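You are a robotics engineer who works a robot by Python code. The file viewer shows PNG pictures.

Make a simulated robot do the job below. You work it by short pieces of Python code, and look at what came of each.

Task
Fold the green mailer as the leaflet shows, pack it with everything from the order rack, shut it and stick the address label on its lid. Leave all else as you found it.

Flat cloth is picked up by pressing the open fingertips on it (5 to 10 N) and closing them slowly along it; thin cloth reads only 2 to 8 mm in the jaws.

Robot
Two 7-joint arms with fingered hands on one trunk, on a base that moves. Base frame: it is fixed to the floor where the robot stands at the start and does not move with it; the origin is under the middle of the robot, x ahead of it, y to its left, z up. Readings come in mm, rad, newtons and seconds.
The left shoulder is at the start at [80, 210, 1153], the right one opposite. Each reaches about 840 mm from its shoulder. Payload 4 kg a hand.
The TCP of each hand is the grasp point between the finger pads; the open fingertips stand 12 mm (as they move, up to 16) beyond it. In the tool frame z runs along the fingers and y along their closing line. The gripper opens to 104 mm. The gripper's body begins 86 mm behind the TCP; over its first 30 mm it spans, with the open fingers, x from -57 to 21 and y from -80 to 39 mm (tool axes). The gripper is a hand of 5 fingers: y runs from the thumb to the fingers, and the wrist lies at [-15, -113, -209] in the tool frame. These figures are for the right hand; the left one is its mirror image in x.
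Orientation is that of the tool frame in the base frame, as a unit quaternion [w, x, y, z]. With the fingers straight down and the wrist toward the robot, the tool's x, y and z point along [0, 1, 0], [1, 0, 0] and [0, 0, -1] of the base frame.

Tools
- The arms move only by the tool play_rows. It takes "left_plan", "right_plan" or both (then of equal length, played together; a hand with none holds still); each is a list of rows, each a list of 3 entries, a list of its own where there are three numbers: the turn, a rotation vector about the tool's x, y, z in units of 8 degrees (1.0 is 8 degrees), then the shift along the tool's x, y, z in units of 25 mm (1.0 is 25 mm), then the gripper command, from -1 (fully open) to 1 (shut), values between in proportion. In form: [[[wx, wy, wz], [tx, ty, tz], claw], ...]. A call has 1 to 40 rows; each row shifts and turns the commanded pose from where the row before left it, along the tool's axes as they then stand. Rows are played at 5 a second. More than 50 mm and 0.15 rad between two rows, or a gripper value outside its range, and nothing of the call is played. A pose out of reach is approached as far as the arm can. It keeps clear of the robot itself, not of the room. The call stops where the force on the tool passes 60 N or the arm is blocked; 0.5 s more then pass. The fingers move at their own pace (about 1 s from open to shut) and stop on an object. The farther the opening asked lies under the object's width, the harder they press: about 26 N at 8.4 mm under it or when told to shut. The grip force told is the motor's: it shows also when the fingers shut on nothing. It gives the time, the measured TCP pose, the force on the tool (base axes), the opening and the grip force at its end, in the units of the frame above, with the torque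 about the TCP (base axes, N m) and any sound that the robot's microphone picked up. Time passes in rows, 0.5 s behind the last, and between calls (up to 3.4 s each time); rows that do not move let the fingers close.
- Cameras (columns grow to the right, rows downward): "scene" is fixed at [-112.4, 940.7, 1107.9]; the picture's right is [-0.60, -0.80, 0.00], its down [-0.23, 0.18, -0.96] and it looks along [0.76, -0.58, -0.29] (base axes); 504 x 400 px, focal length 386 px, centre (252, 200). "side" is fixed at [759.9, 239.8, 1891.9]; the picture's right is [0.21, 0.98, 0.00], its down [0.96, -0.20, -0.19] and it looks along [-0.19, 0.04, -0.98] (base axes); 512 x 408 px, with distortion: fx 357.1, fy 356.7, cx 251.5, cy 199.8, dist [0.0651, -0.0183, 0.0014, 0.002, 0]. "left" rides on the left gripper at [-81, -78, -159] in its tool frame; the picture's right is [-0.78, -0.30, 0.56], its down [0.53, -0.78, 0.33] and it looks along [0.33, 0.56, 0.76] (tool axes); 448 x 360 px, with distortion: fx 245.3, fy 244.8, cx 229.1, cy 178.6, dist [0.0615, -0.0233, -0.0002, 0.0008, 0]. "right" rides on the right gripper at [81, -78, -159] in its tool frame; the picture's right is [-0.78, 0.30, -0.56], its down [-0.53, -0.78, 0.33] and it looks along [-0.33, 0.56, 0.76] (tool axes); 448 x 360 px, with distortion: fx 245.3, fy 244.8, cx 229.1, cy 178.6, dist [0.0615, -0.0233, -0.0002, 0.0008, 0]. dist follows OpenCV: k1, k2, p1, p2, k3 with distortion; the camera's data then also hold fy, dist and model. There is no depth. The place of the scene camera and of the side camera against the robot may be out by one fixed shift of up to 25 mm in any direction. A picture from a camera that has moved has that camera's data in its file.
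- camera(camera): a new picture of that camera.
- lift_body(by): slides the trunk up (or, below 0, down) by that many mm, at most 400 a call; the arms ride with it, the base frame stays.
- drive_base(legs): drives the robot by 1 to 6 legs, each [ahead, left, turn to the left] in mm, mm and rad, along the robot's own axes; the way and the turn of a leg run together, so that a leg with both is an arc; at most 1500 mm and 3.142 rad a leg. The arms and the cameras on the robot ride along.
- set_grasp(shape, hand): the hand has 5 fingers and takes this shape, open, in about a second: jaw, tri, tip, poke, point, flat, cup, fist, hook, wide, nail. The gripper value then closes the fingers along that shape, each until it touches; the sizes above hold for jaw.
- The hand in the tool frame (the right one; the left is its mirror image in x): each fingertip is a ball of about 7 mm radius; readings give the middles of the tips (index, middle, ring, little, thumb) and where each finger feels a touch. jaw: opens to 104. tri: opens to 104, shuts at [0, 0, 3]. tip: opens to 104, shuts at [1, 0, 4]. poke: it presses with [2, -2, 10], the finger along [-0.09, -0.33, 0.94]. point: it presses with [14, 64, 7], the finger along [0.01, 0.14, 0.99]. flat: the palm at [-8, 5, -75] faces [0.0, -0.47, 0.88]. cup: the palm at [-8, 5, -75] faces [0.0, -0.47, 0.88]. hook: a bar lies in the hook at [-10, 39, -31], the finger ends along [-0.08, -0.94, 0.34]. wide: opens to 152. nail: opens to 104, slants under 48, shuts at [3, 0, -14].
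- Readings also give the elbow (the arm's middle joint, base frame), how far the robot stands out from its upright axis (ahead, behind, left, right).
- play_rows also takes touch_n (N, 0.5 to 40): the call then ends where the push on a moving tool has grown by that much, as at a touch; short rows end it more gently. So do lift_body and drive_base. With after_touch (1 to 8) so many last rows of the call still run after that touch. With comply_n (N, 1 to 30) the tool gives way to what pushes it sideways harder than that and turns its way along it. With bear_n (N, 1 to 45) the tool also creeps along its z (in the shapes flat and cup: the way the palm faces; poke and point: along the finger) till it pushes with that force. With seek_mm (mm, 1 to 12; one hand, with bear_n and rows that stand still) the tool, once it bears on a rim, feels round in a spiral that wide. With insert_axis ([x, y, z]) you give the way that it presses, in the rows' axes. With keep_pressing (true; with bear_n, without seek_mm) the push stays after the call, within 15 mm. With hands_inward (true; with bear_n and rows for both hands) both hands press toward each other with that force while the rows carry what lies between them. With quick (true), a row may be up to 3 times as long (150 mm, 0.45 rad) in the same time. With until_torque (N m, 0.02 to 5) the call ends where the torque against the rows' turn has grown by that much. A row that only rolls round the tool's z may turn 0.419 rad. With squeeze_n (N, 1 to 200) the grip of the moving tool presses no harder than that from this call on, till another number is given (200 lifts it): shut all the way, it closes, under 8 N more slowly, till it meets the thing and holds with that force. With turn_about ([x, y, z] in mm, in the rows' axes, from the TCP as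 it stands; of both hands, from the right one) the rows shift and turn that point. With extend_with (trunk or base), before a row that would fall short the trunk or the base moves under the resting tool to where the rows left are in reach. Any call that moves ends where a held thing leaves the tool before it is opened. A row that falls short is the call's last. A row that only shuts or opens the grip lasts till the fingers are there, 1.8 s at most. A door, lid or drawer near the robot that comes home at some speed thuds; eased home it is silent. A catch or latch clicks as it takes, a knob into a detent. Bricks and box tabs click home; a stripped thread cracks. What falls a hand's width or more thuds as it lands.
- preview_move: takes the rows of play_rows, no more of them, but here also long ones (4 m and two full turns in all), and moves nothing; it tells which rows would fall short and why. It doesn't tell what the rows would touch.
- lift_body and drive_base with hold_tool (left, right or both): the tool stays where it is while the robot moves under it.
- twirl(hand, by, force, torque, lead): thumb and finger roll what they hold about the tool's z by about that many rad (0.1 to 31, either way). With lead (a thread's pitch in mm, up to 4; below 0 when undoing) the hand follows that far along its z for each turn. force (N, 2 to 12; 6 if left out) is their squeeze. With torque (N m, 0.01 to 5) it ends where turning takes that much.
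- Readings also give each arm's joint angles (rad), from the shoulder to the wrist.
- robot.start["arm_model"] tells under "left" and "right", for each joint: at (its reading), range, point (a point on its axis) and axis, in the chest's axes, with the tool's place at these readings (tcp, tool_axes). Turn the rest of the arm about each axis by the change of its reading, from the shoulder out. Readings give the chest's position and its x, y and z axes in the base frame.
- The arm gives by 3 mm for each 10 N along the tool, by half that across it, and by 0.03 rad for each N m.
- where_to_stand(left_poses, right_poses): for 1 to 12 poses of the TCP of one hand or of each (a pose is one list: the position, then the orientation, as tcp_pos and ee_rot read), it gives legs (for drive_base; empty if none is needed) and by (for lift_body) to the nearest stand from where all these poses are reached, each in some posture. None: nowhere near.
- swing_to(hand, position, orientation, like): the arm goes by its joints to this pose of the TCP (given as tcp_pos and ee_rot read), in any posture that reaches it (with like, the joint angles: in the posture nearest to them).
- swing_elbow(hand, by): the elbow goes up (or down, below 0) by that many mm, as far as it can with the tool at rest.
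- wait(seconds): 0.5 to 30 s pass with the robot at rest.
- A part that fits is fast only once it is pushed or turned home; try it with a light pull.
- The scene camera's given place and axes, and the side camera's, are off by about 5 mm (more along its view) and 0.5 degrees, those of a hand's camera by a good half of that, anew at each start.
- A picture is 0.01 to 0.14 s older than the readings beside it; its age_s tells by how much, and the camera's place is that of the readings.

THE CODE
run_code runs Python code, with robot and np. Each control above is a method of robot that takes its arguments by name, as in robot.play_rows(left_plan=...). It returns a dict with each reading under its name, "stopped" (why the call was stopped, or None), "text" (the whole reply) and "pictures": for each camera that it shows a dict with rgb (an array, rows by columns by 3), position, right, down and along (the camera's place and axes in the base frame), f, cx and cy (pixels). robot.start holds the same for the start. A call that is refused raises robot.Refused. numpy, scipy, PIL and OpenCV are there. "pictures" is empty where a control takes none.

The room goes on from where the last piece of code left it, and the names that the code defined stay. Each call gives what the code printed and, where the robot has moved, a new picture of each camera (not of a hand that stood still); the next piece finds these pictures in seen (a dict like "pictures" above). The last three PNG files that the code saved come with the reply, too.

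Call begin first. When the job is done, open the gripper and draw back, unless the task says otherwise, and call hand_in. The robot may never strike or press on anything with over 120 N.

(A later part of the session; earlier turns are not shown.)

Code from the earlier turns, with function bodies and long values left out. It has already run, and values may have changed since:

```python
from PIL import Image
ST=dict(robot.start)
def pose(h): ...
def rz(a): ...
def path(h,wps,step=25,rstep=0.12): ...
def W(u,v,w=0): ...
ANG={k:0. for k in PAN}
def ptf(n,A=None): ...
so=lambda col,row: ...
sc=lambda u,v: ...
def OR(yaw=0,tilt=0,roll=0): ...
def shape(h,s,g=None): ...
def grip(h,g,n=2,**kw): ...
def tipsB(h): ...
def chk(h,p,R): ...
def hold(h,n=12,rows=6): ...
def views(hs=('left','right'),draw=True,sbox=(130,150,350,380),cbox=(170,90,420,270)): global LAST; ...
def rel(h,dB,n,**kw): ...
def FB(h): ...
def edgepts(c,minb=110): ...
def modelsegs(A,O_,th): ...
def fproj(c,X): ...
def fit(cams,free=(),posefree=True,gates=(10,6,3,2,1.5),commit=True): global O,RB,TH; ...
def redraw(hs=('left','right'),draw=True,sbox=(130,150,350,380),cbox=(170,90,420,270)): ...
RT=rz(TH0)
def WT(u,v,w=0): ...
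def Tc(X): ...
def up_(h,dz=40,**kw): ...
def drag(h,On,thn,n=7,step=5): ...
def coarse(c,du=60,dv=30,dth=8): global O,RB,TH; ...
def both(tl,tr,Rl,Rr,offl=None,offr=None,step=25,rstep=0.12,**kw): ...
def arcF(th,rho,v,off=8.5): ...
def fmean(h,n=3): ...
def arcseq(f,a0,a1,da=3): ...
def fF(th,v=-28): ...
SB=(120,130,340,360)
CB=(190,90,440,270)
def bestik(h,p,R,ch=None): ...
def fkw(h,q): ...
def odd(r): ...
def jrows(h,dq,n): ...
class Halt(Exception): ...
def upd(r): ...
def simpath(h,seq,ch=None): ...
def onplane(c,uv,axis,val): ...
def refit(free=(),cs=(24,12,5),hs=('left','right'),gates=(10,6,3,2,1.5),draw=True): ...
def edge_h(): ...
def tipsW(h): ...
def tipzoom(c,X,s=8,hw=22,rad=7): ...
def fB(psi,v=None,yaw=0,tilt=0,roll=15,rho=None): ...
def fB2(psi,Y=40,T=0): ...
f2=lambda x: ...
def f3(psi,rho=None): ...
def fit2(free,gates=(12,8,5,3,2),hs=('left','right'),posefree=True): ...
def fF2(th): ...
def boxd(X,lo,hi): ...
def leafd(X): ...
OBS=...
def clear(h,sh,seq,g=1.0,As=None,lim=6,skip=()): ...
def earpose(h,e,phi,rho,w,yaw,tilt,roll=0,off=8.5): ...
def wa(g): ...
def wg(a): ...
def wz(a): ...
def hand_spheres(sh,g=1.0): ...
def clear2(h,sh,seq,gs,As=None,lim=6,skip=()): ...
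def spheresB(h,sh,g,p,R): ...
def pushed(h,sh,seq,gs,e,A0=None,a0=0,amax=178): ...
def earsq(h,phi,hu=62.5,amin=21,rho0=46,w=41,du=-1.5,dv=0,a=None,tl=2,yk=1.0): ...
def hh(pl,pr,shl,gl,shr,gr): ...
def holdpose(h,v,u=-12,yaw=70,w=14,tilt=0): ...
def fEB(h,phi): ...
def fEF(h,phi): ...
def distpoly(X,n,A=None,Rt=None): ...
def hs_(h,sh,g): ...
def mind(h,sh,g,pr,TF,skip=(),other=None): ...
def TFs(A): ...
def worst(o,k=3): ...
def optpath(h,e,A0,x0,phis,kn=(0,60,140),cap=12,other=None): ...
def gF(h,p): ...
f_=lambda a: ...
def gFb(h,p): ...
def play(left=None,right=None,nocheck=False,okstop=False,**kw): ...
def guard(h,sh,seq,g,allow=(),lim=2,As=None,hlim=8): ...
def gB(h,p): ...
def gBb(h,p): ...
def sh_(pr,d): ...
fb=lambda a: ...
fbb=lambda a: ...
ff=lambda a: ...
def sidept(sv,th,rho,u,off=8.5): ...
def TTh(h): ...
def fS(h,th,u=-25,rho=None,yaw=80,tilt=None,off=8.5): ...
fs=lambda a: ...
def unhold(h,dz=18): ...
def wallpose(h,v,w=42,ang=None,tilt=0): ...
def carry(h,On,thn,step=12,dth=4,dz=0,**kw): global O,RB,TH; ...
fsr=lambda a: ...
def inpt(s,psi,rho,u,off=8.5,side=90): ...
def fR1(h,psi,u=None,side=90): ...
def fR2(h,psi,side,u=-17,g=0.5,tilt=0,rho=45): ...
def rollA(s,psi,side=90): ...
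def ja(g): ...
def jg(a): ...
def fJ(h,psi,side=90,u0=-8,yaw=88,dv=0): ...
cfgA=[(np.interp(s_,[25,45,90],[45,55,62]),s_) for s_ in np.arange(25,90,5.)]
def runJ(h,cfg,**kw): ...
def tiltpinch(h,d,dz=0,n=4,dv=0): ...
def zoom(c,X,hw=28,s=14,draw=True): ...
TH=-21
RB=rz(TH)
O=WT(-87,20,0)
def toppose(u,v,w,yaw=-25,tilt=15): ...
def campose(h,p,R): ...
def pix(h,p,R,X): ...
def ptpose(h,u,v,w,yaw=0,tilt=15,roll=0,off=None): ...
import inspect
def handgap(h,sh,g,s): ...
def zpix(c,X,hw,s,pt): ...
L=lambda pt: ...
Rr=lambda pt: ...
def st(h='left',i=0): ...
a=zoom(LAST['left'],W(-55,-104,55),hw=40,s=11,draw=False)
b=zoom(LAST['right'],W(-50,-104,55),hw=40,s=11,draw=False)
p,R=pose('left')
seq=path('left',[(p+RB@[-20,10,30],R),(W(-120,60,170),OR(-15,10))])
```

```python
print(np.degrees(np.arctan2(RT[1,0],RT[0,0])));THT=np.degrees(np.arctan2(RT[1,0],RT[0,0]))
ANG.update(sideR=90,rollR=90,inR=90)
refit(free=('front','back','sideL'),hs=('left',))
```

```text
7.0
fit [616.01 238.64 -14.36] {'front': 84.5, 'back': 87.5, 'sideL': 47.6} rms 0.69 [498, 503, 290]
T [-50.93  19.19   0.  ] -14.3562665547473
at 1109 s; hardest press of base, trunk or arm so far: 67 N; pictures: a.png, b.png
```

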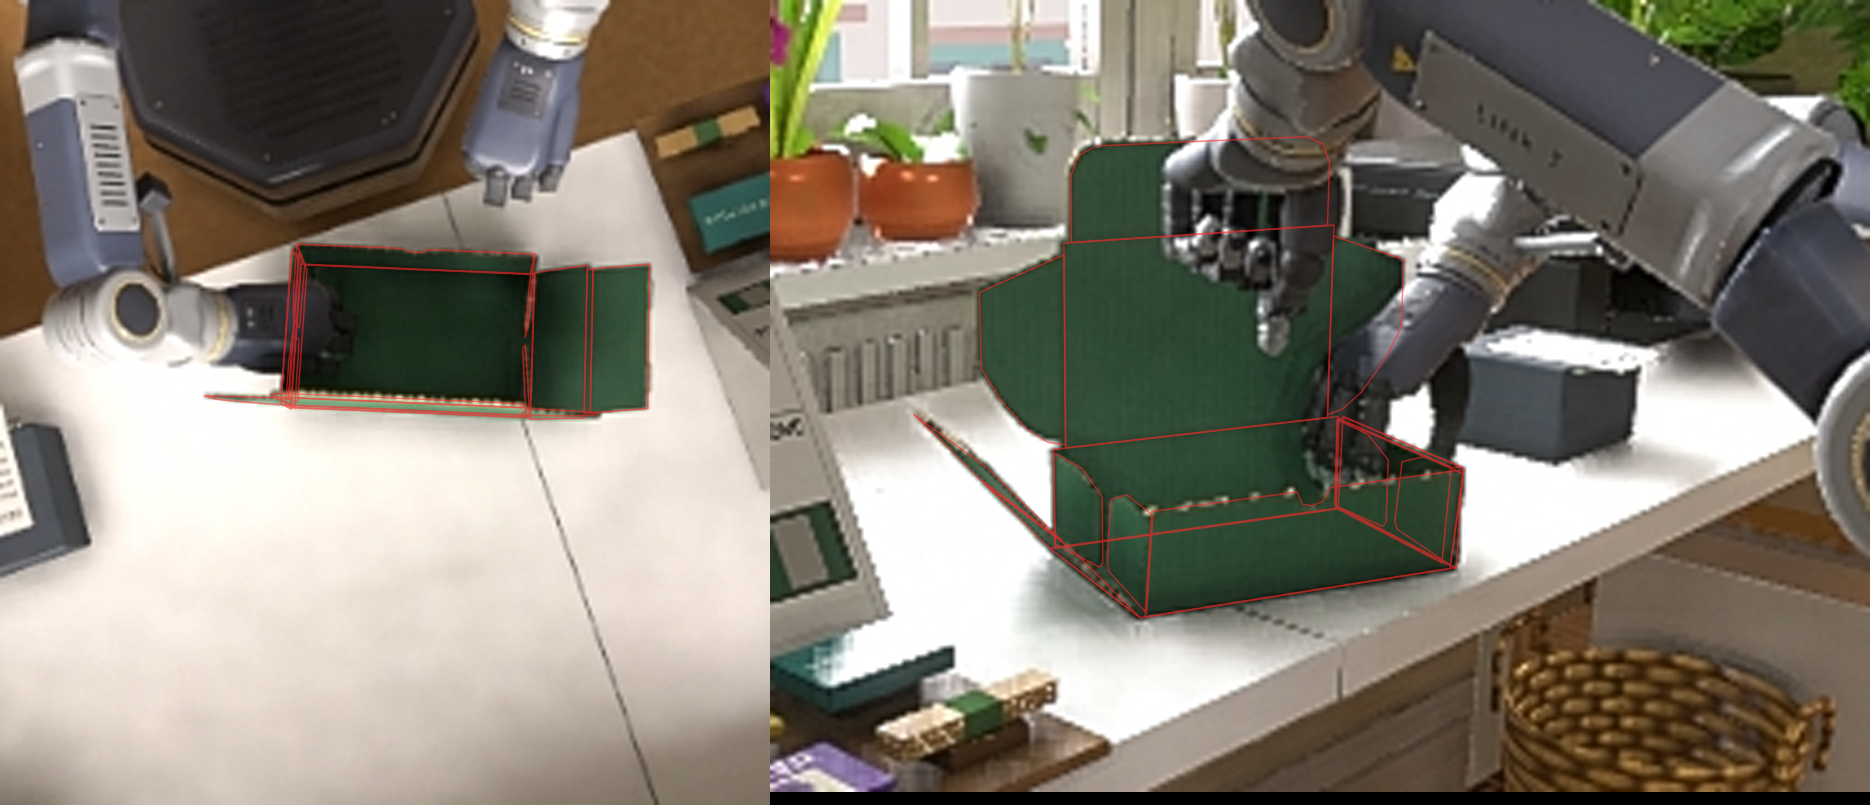

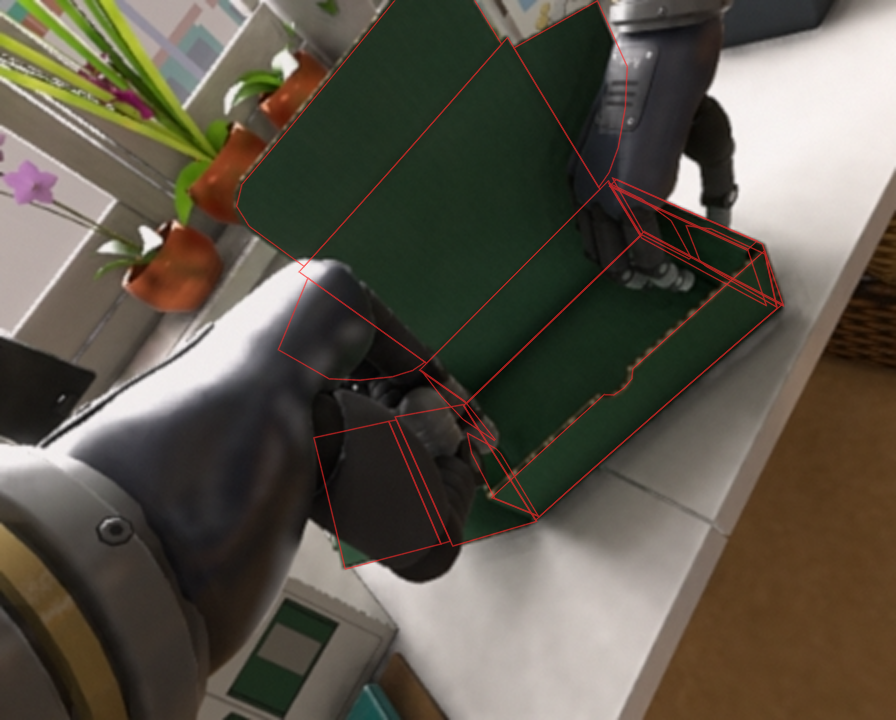

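```python
def setbox(On,th):
    global O,TH,RB
    O=np.array(On,float);TH=th;RB=rz(th)
O_s,TH_s=O.copy(),TH
def obsmin(h,sh,seq,gs):
    best={}
    for s,g in zip(seq,gs):
        nm,X,r=spheresB(h,sh,g,*s);Xw=W(*X.T) if False else O+X@RB.T
        for n,f in OBS.items():
            d=(f(Tc(Xw))-r);i=d.argmin()
            if n not in best or d[i]<best[n][0]:best[n]=(int(d[i]),nm[i])
    return best
cfgB=[(p,90) for p in np.arange(62,181,6)]
for tu,tv,th in ((-50,-24,28),(-50,-60,28),(-55,-60,22),(-55,-90,22),(-60,-90,15)):
    setbox(WT(tu,tv,0),th)
    S=[fJ('left',*c) for c in cfgA[2:]+cfgB]
    seq=[x[0] for x in S];gs=[x[1] for x in S]
    print(tu,tv,th,obsmin('left','jaw',seq,gs));j6,mg,er,q=simpath('left',path('left',[(seq[0][0]+[0,0,80],seq[0][1])])+seq);print('   ',round(j6,2),round(mg,2),round(er,1))
setbox(O_s,TH_s)
```

```text
-50 -24 28 {'table': (23, 'tip0'), 'label': (316, 'f0'), 'rack': (36, 'wrist'), 'leaflet': (122, 'palm')}
    -1.32 0.24 0.1
-50 -60 28 {'table': (23, 'tip0'), 'label': (280, 'f0'), 'rack': (36, 'wrist'), 'leaflet': (129, 'wrist')}
    -1.24 0.35 0.2
-55 -60 22 {'table': (23, 'tip0'), 'label': (283, 'f0'), 'rack': (32, 'wrist'), 'leaflet': (104, 'wrist')}
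    -1.32 0.31 0.1
-55 -90 22 {'table': (23, 'tip0'), 'label': (253, 'f0'), 'rack': (32, 'wrist'), 'leaflet': (110, 'wrist')}
    -1.26 0.37 0.1
-60 -90 15 {'table': (23, 'tip0'), 'label': (256, 'f0'), 'rack': (32, 'wrist'), 'leaflet': (79, 'wrist')}
    -1.32 0.21 0.3
at 1109 s; hardest press of base, trunk or arm so far: 67 N; pictures: none, as the robot has not moved
```

```python
p,R=pose('right')
s=wallpose('right',-28)
seq=path('right',[(p+[0,0,85],R),(W(-55,-70,125),OR(45,0)),(s[0]+[0,0,70],s[1])])
# left out of the way first
pl,Rl=pose('left');sl=path('left',[(W(-140,190,200),OR(-20,10))])
print(simpath('left',sl)[:3]);guard('left','poke',sl,-1,lim=5);play(left=sl,quiet=True)
print(simpath('right',seq)[:3]);guard('right','jaw',seq,0.4,lim=2)
play(right=seq,quiet=True)
refit(free=('front','back','sideL'),hs=('right',))
```

```text
(np.float64(-1.454470942940942), np.float64(0.25063630608720144), np.float64(0.010912696909897223))
clear left {}
  hands (180.1, 'tip0', 'palm', 0)
(np.float64(-1.2603848226515582), np.float64(0.36939837555403043), np.float64(0.15642930112599374))
clear right {}
  hands (89.1, 'cam', 'palm', 18)
fit [615.76 239.24 -14.62] {'front': 87.5, 'back': 87.6, 'sideL': 49.0} rms 0.72 [514, 481, 610]
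T [-51.1   19.82   0.  ] -14.622046966112238
at 1115 s; hardest press of base, trunk or arm so far: 67 N; pictures: scene, right, left, side, a.png, b.png
```

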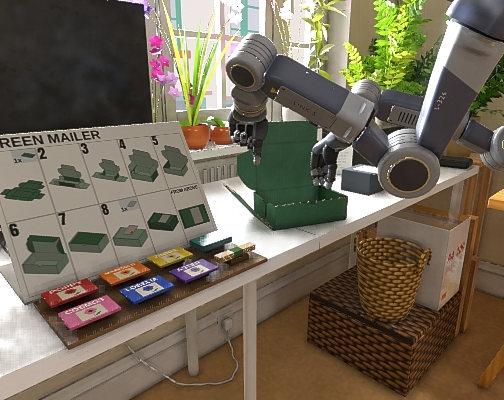

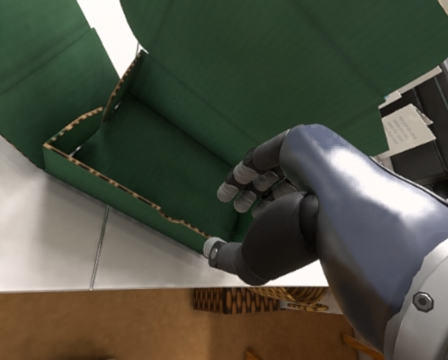

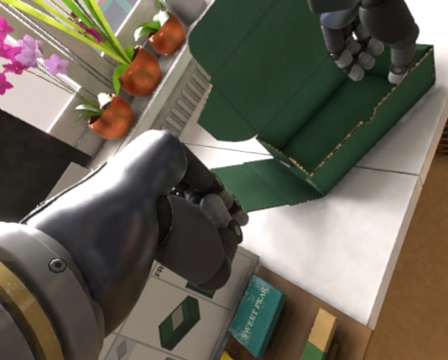

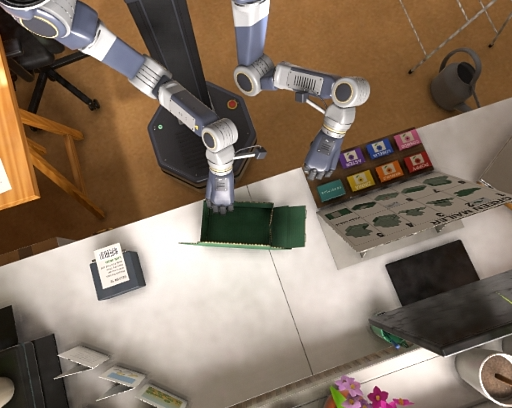

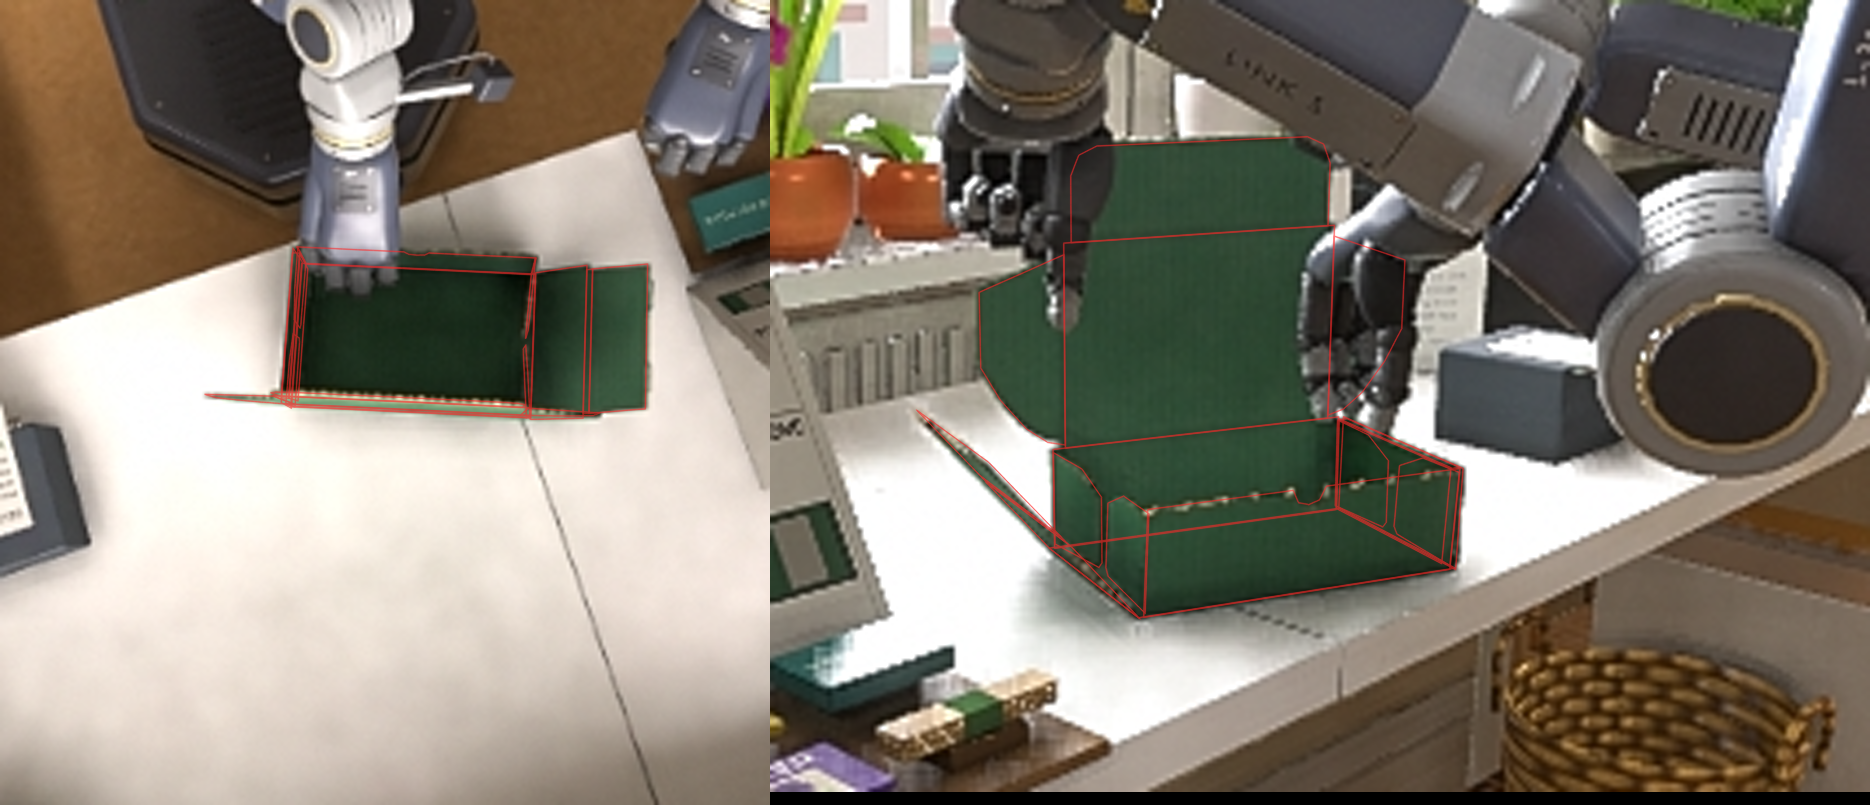

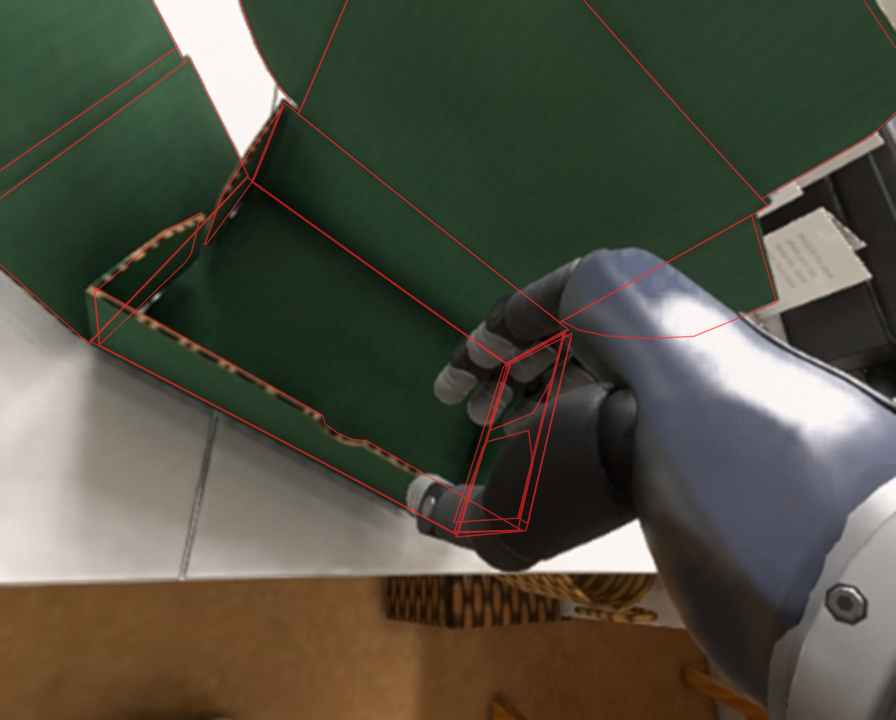

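```python
print('elbows T',Tc(np.array(ST['left_elbow'])),Tc(np.array(ST['right_elbow'])),Tc(np.array(ST['chest position'])))
s=wallpose('right',-28)
seq=path('right',[(s[0]+[0,0,45],s[1]),s],step=15)
guard('right','jaw',seq,0.4,lim=2)
play(right=seq,quiet=True)
grip('right',1,4,squeeze_n=20);print(ST['right_width'],FB('right'),ST.get('right_touch'))
refit(free=('front',),hs=('right',))
carry('right',WT(-50,-90,0),28)
print(ST['right_width'],FB('right'))
refit(free=('front','back','sideL'),hs=('right',))
print('elbows T',Tc(np.array(ST['left_elbow'])),Tc(np.array(ST['right_elbow'])))
```

```text
elbows T [-414.69  193.68  229.  ] [-499.23  -84.59  233.8 ] [-618.87    3.65  502.4 ]
clear right {}
  hands (90.7, 'cam', 'palm', 0)
0.0 [-0.44  0.09  0.8 ] [[5.7, 0.6, 4.9], [-10.4, -2.2, 3.1], [-27.4, -4.2, 0.4], None, [0.0, -3.6, 2.4]]
fit [617.81 229.44 -22.61] {'front': 89.2} rms 0.68 [432, 430, 397]
T [-50.27   9.84   0.  ] -22.60888706264592
t=1122.0 stop=None
 right p=[584.4, 72.1, 776.4] F=[-0.4, 0.7, 0.6] T=[0.01, -0.01, 0.0] w=0.0 ff=19.9
  right_touch: [[5.4, -1.0, 4.7], [-11.4, -0.7, 3.5], [-26.4, -3.6, -0.1], None, [-0.4, -3.0, 1.5]]
  right joints allow a turn about the tool's z of: [2.967, -2.094]
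  hardest press of base, trunk or arm so far: 67 N
  stops so far: 6, the hardest at 64 N
  err right [-2.57  0.79 -1.  ] [-0.21 -0.15 -0.07]
0.0 [-0.02  0.81  0.6 ]
fit [628.67 132.05  29.69] {'front': 88.9, 'back': 86.9, 'sideL': 47.8} rms 0.66 [578, 400, 278]
T [-51.36 -88.15   0.  ] 29.690956444797116
elbows T [-414.69  193.68  229.  ] [-490.14 -151.7   210.3 ]
at 1122 s; hardest press of base, trunk or arm so far: 67 N; pictures: scene, right, side, a.png, b.png
```

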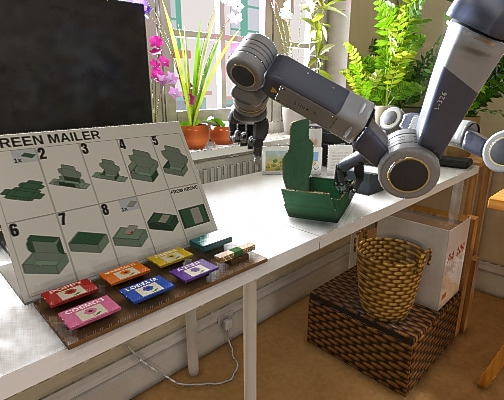

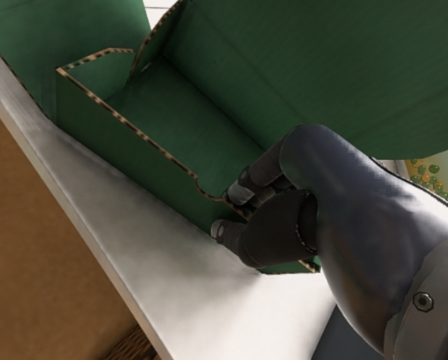

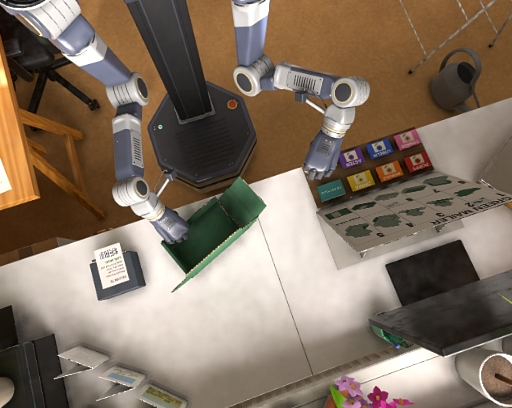

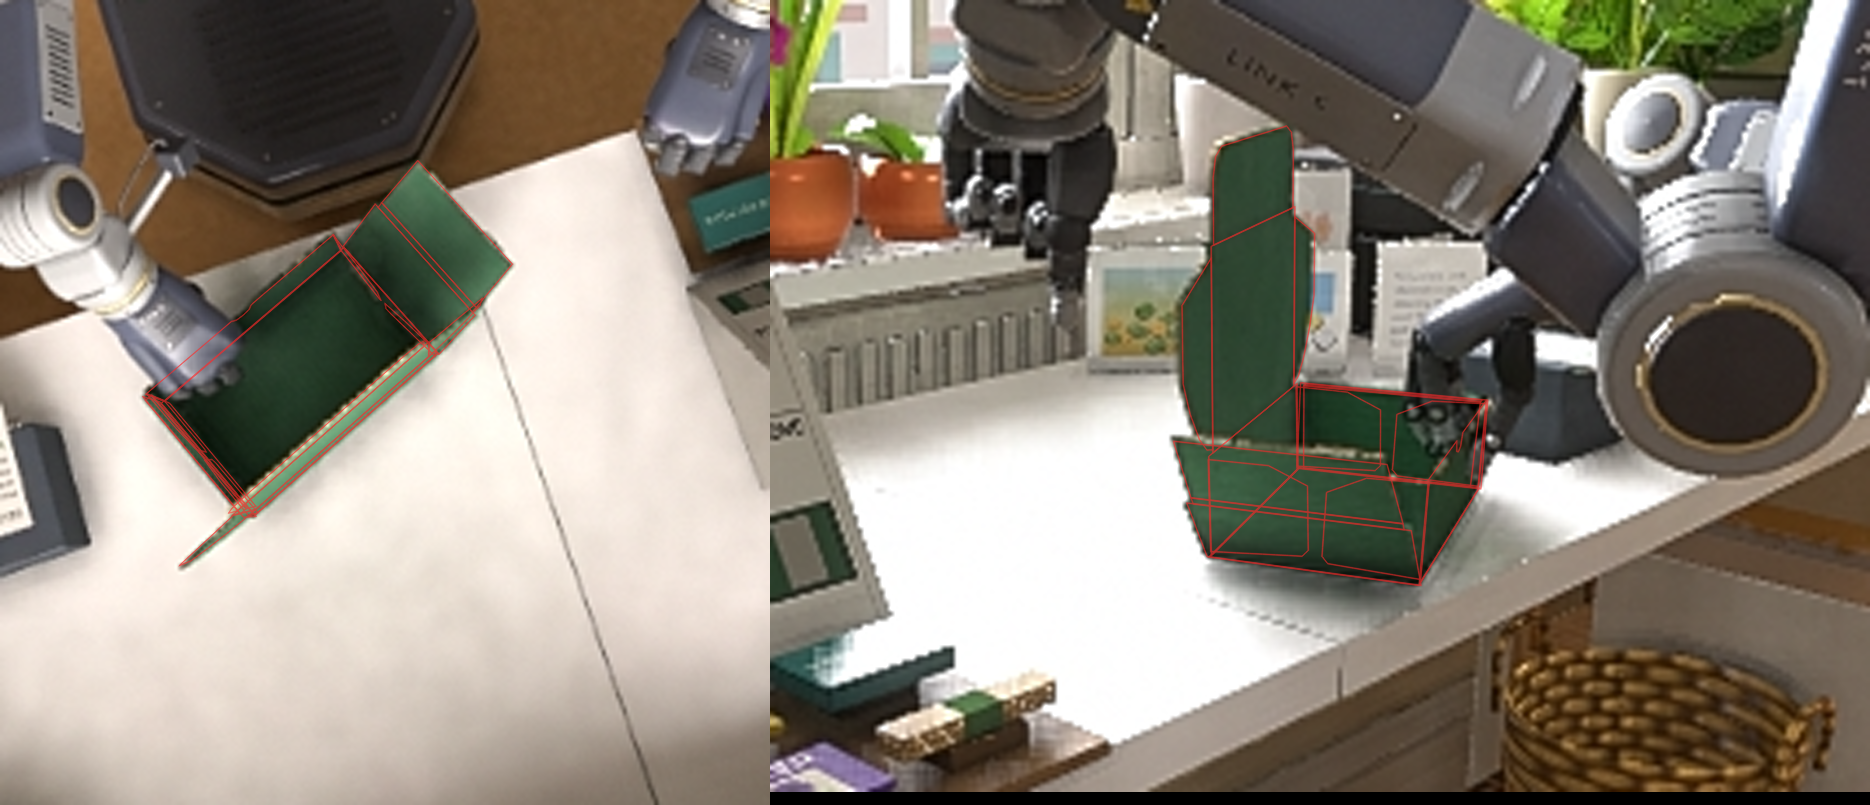

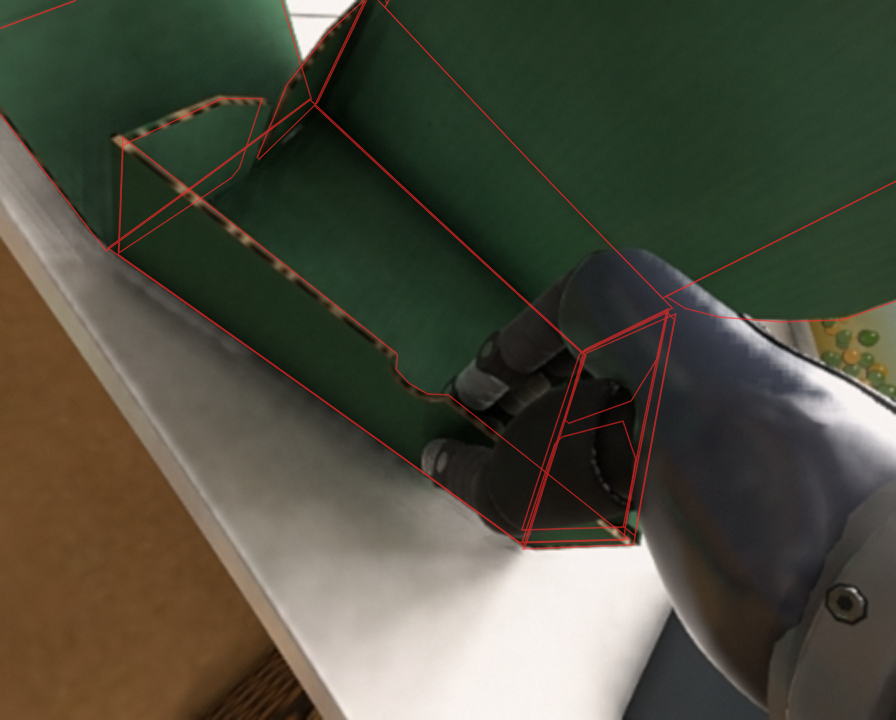

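```python
def fP(side): return fR2('left',0,side,u=-29,g=0.15,tilt=np.interp(side,[38,90],[20,5]),rho=44)
sides=list(np.arange(38,91,4));psis=list(np.arange(5,101,5))
S1=[(fP(a),0.15) for a in sides];S2=[fR1('left',p) for p in psis]
As=[rollA('L',0,max(a,48)) for a in sides]+[rollA('L',p,90) for p in psis]
seq=[x[0] for x in S1+S2];gs=[x[1] for x in S1+S2]
print(clear2('left','nail',seq,gs,As,lim=8))
print(min(handgap('left','nail',g,s) for s,g in zip(seq,gs)))
s0=seq[0];pre=(s0[0]+RB@[0,22,55],s0[1])
app=path('left',[(pre[0]+[0,0,40],pre[1]),pre,(s0[0]+RB@[0,22,10],s0[1]),s0])
print(clear2('left','nail',app,[0.15]*len(app),lim=8))
print(simpath('left',app+seq))
```

```text
{('f1', 'inL'): (-3.1, 0), ('f2', 'inL'): (-3.8, 0), ('f3', 'inL'): (-3.9, 0), ('thumbtip', 'inL'): (-0.4, 14), ('thumb', 'inL'): (-1.3, 33)}
(13.6, 'f0', 'palm')
{('tip0', 'inL'): (7.5, 10), ('f1', 'inL'): (-3.0, 10), ('f2', 'inL'): (-2.9, 11), ('f3', 'inL'): (-3.4, 11)}
(np.float64(-1.1043367962074575), np.float64(0.28162621594782644), np.float64(0.2383800903529875), array([-0.57,  0.61,  0.34,  0.98,  0.25, -1.1 , -0.83]))
at 1122 s; hardest press of base, trunk or arm so far: 67 N; pictures: none, as the robot has not moved
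```

```python
for t0 in (0,10,20,30):
  for rho in (44,50):
    s=fR2('left',0,45,u=-29,g=0.15,tilt=t0,rho=rho)
    print(t0,rho,clear2('left','nail',[s],[0.15],lim=8))
for p in (60,80,90,100):
    s,g=fR1('left',p);print(p,handgap('left','nail',g,s),clear2('left','nail',[s],[g],[rollA('L',p,90)],lim=8))
```

```text
0 44 {('thumbbase', 'inL'): (5.0, 0), ('thumb', 'inL'): (4.0, 0), ('thumbtip', 'inL'): (5.1, 0)}
0 50 {('thumbtip', 'inL'): (5.3, 0)}
10 44 {('thumbbase', 'inL'): (7.3, 0), ('thumb', 'inL'): (7.8, 0), ('thumbtip', 'inL'): (5.0, 0)}
10 50 {('thumbtip', 'inL'): (5.3, 0)}
20 44 {('thumbtip', 'inL'): (5.0, 0)}
20 50 {('thumbtip', 'inL'): (5.2, 0)}
30 44 {('thumbtip', 'inL'): (4.9, 0)}
30 50 {('thumbtip', 'inL'): (5.2, 0)}
60 (13.6, 'f0', 'palm') {('thumbtip', 'inL'): (-0.2, 0)}
80 (16.7, 'f0', 'palm') {('thumb', 'inL'): (5.7, 0), ('thumbtip', 'inL'): (-0.1, 0)}
90 (16.8, 'f0', 'palm') {('thumb', 'inL'): (2.4, 0), ('thumbtip', 'inL'): (-0.0, 0)}
100 (15.8, 'palm', 'palm') {('thumb', 'inL'): (-1.3, 0), ('thumbtip', 'inL'): (-0.3, 0)}
at 1122 s; hardest press of base, trunk or arm so far: 67 N; pictures: none, as the robot has not moved
```

```python
shape('left','jaw');shape('left','nail');grip('left',0.15,3,squeeze_n=200)
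def fP(side): return fR2('left',0,side,u=-29,g=0.15,tilt=np.interp(side,[45,90],[15,5]),rho=45)
s0=fP(45);pre=(s0[0]+RB@[0,22,55],s0[1])
app=path('left',[(pre[0]+[0,0,40],pre[1]),pre,(s0[0]+RB@[0,22,5],s0[1]),s0])
guard('left','nail',app,0.15,lim=2)
play(left=app,quiet=True);print(tipsB('left')[4].round(1),FB('left'))
play(left=arcseq(fP,45,90,3.5),quiet=True);print(tipsB('left')[4].round(1),FB('left'),FB('right'),ST.get('left_touch'))
ANG['sideL']=90
refit(free=('front','back'))
```

```text
clear left {('f1', 'inL'): (0.8, 11), ('f2', 'inL'): (4.9, 11), ('thumbtip', 'inL'): (5.0, 12)}
BAD {('f1', 'inL'): (0.8, 11)}
Traceback (most recent call last):
  File "code159", line 5, in <module>
    guard('left','nail',app,0.15,lim=2)
    ~~~~~^^^^^^^^^^^^^^^^^^^^^^^^^^^^^^
  File "code96", line 3, in guard
    _guard0(h,sh,seq,g,allow,lim,As)
    ~~~~~~~^^^^^^^^^^^^^^^^^^^^^^^^^
  File "code83", line 5, in guard
    if bad: print('BAD',bad);raise Halt()
                             ^^^^^^^^^^^^
Halt
at 1126 s; hardest press of base, trunk or arm so far: 67 N; pictures: scene, left, side
```

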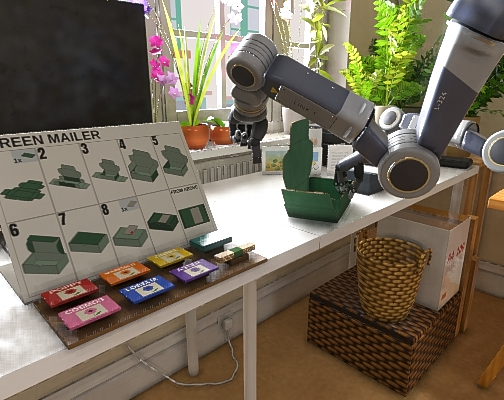

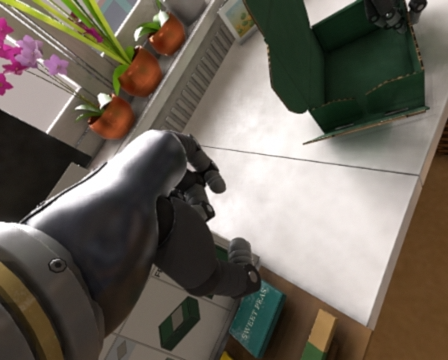

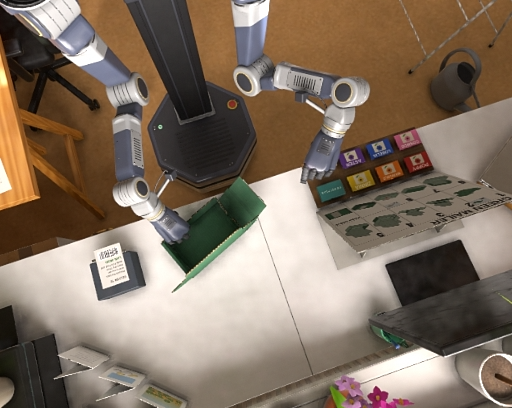

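```python
pre=(s0[0]+RB@[0,36,33],s0[1])
app=path('left',[(pre[0]+[0,0,50],pre[1]),pre,s0],step=20)
guard('left','nail',app,0.15,lim=2)
play(left=app,quiet=True);print(tipsB('left')[4].round(1),FB('left'))
play(left=arcseq(fP,45,90,3.5),quiet=True);print(tipsB('left')[4].round(1),FB('left'),FB('right'),ST.get('left_touch'))
ANG['sideL']=90
refit(free=('front','back'))
```

```text
clear left {('thumbtip', 'inL'): (5.0, 14)}
  hands (118.0, 'f0', 'palm', 14)
[-29.7 193.3  78.2] [ 0.51 -0.52  0.8 ]
[-27.7 115.8 117.9] [ 0.47  0.42 -0.9 ] [-0.16 -0.48  0.1 ] [None, None, None, None, [-2.9, -23.7, -14.2]]
fit [632.69 130.39  29.29] {'front': 85.8, 'back': 88.3} rms 0.64 [510, 256, 497, 85]
T [-47.56 -90.29   0.  ] 29.29433400368708
at 1132 s; hardest press of base, trunk or arm so far: 67 N; pictures: scene, left, side, a.png, b.png
```

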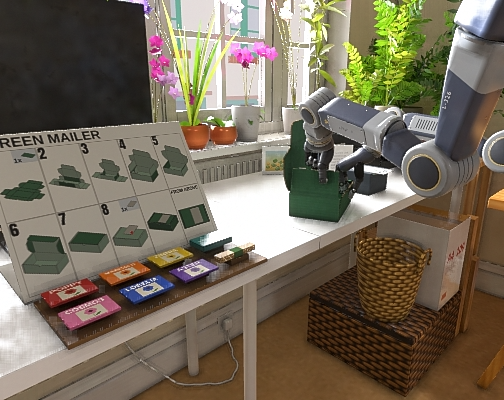

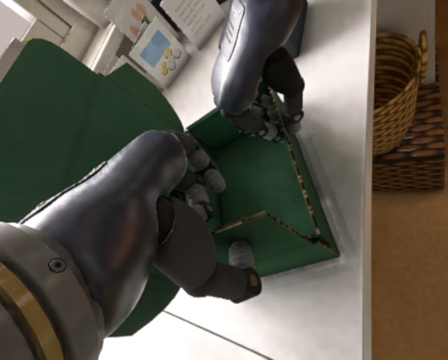

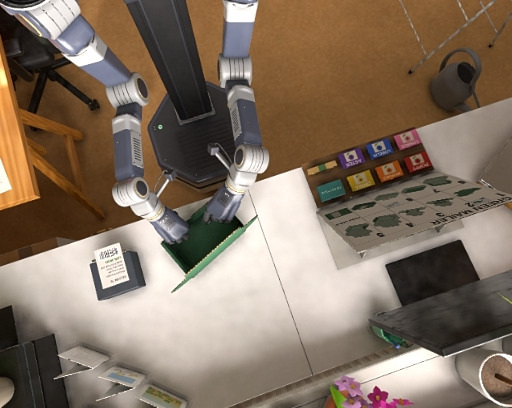

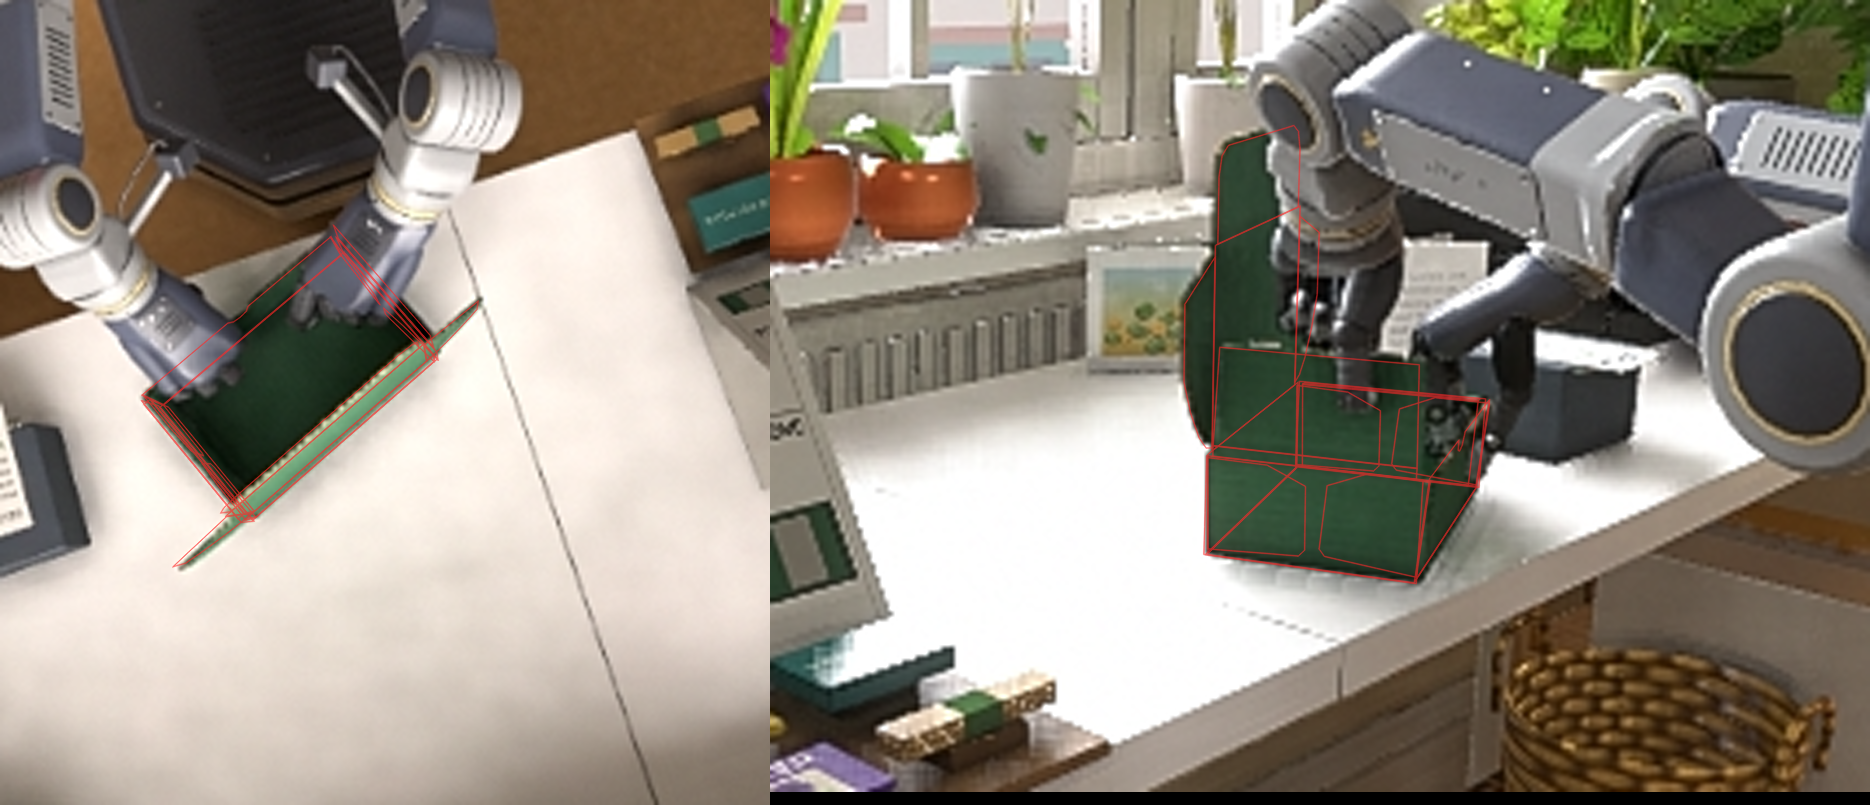

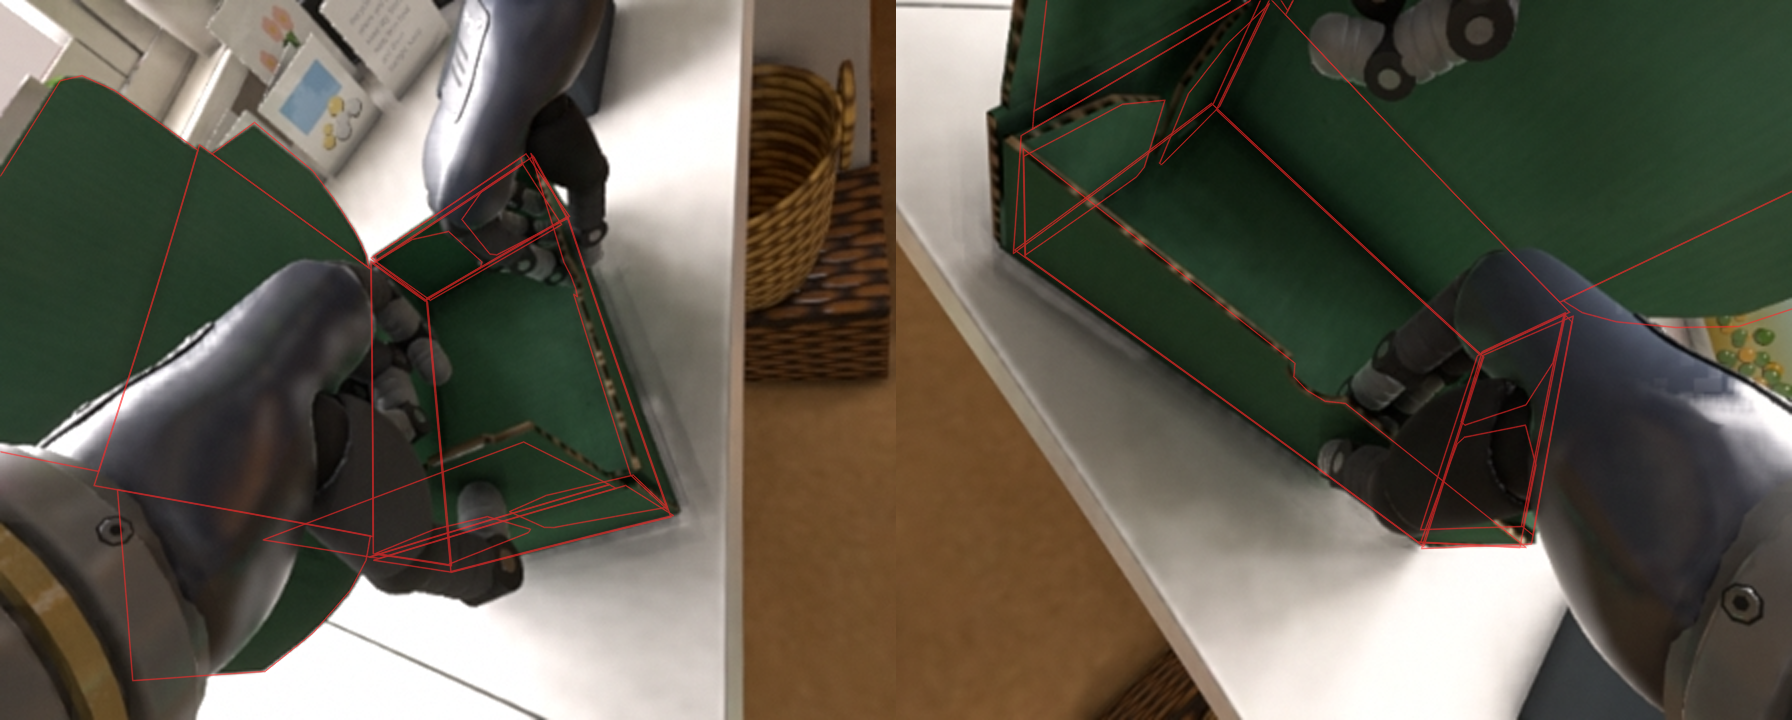

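```python
for a,b in ((0,30),(30,60),(60,85),(85,100)):
    S=[fR1('left',p) for p in np.arange(a+5,b+1,5)]
    play(left=[x[0] for x in S],gl=[x[1] for x in S],quiet=True,okstop=True)
    print(b,tipsB('left')[4].round(1),FB('left'),FB('right'),ST.get('left_touch'))
    if np.linalg.norm(FB('left'))>14: break
ANG.update(rollA('L',100,90))
views(sbox=SB,cbox=CB)
```

```text
30 [-26.   90.4 117.7] [-0.13  2.02  1.2 ] [ 0.97 -2.15  0.2 ] [None, None, None, None, [-8.1, -25.8, -8.4]]
60 [-20.1  66.1  99.2] [-0.96  0.54  0.8 ] [-0.17 -1.74 -0.2 ] [None, None, None, None, [2.2, -17.7, -6.3]]
85 [-17.8  60.1  81.8] [ 0.71 -0.97  2.4 ] [ 0.52  0.51 -0.4 ] [None, None, None, None, [1.2, -15.7, -7.0]]
100 [-17.3  58.   66.6] [-0.32  0.87  3.6 ] [-0.27 -0.88  0.6 ] [None, None, None, None, [1.6, -41.3, -11.0]]
at 1138 s; hardest press of base, trunk or arm so far: 67 N; pictures: scene, left, side, a.png, b.png
```

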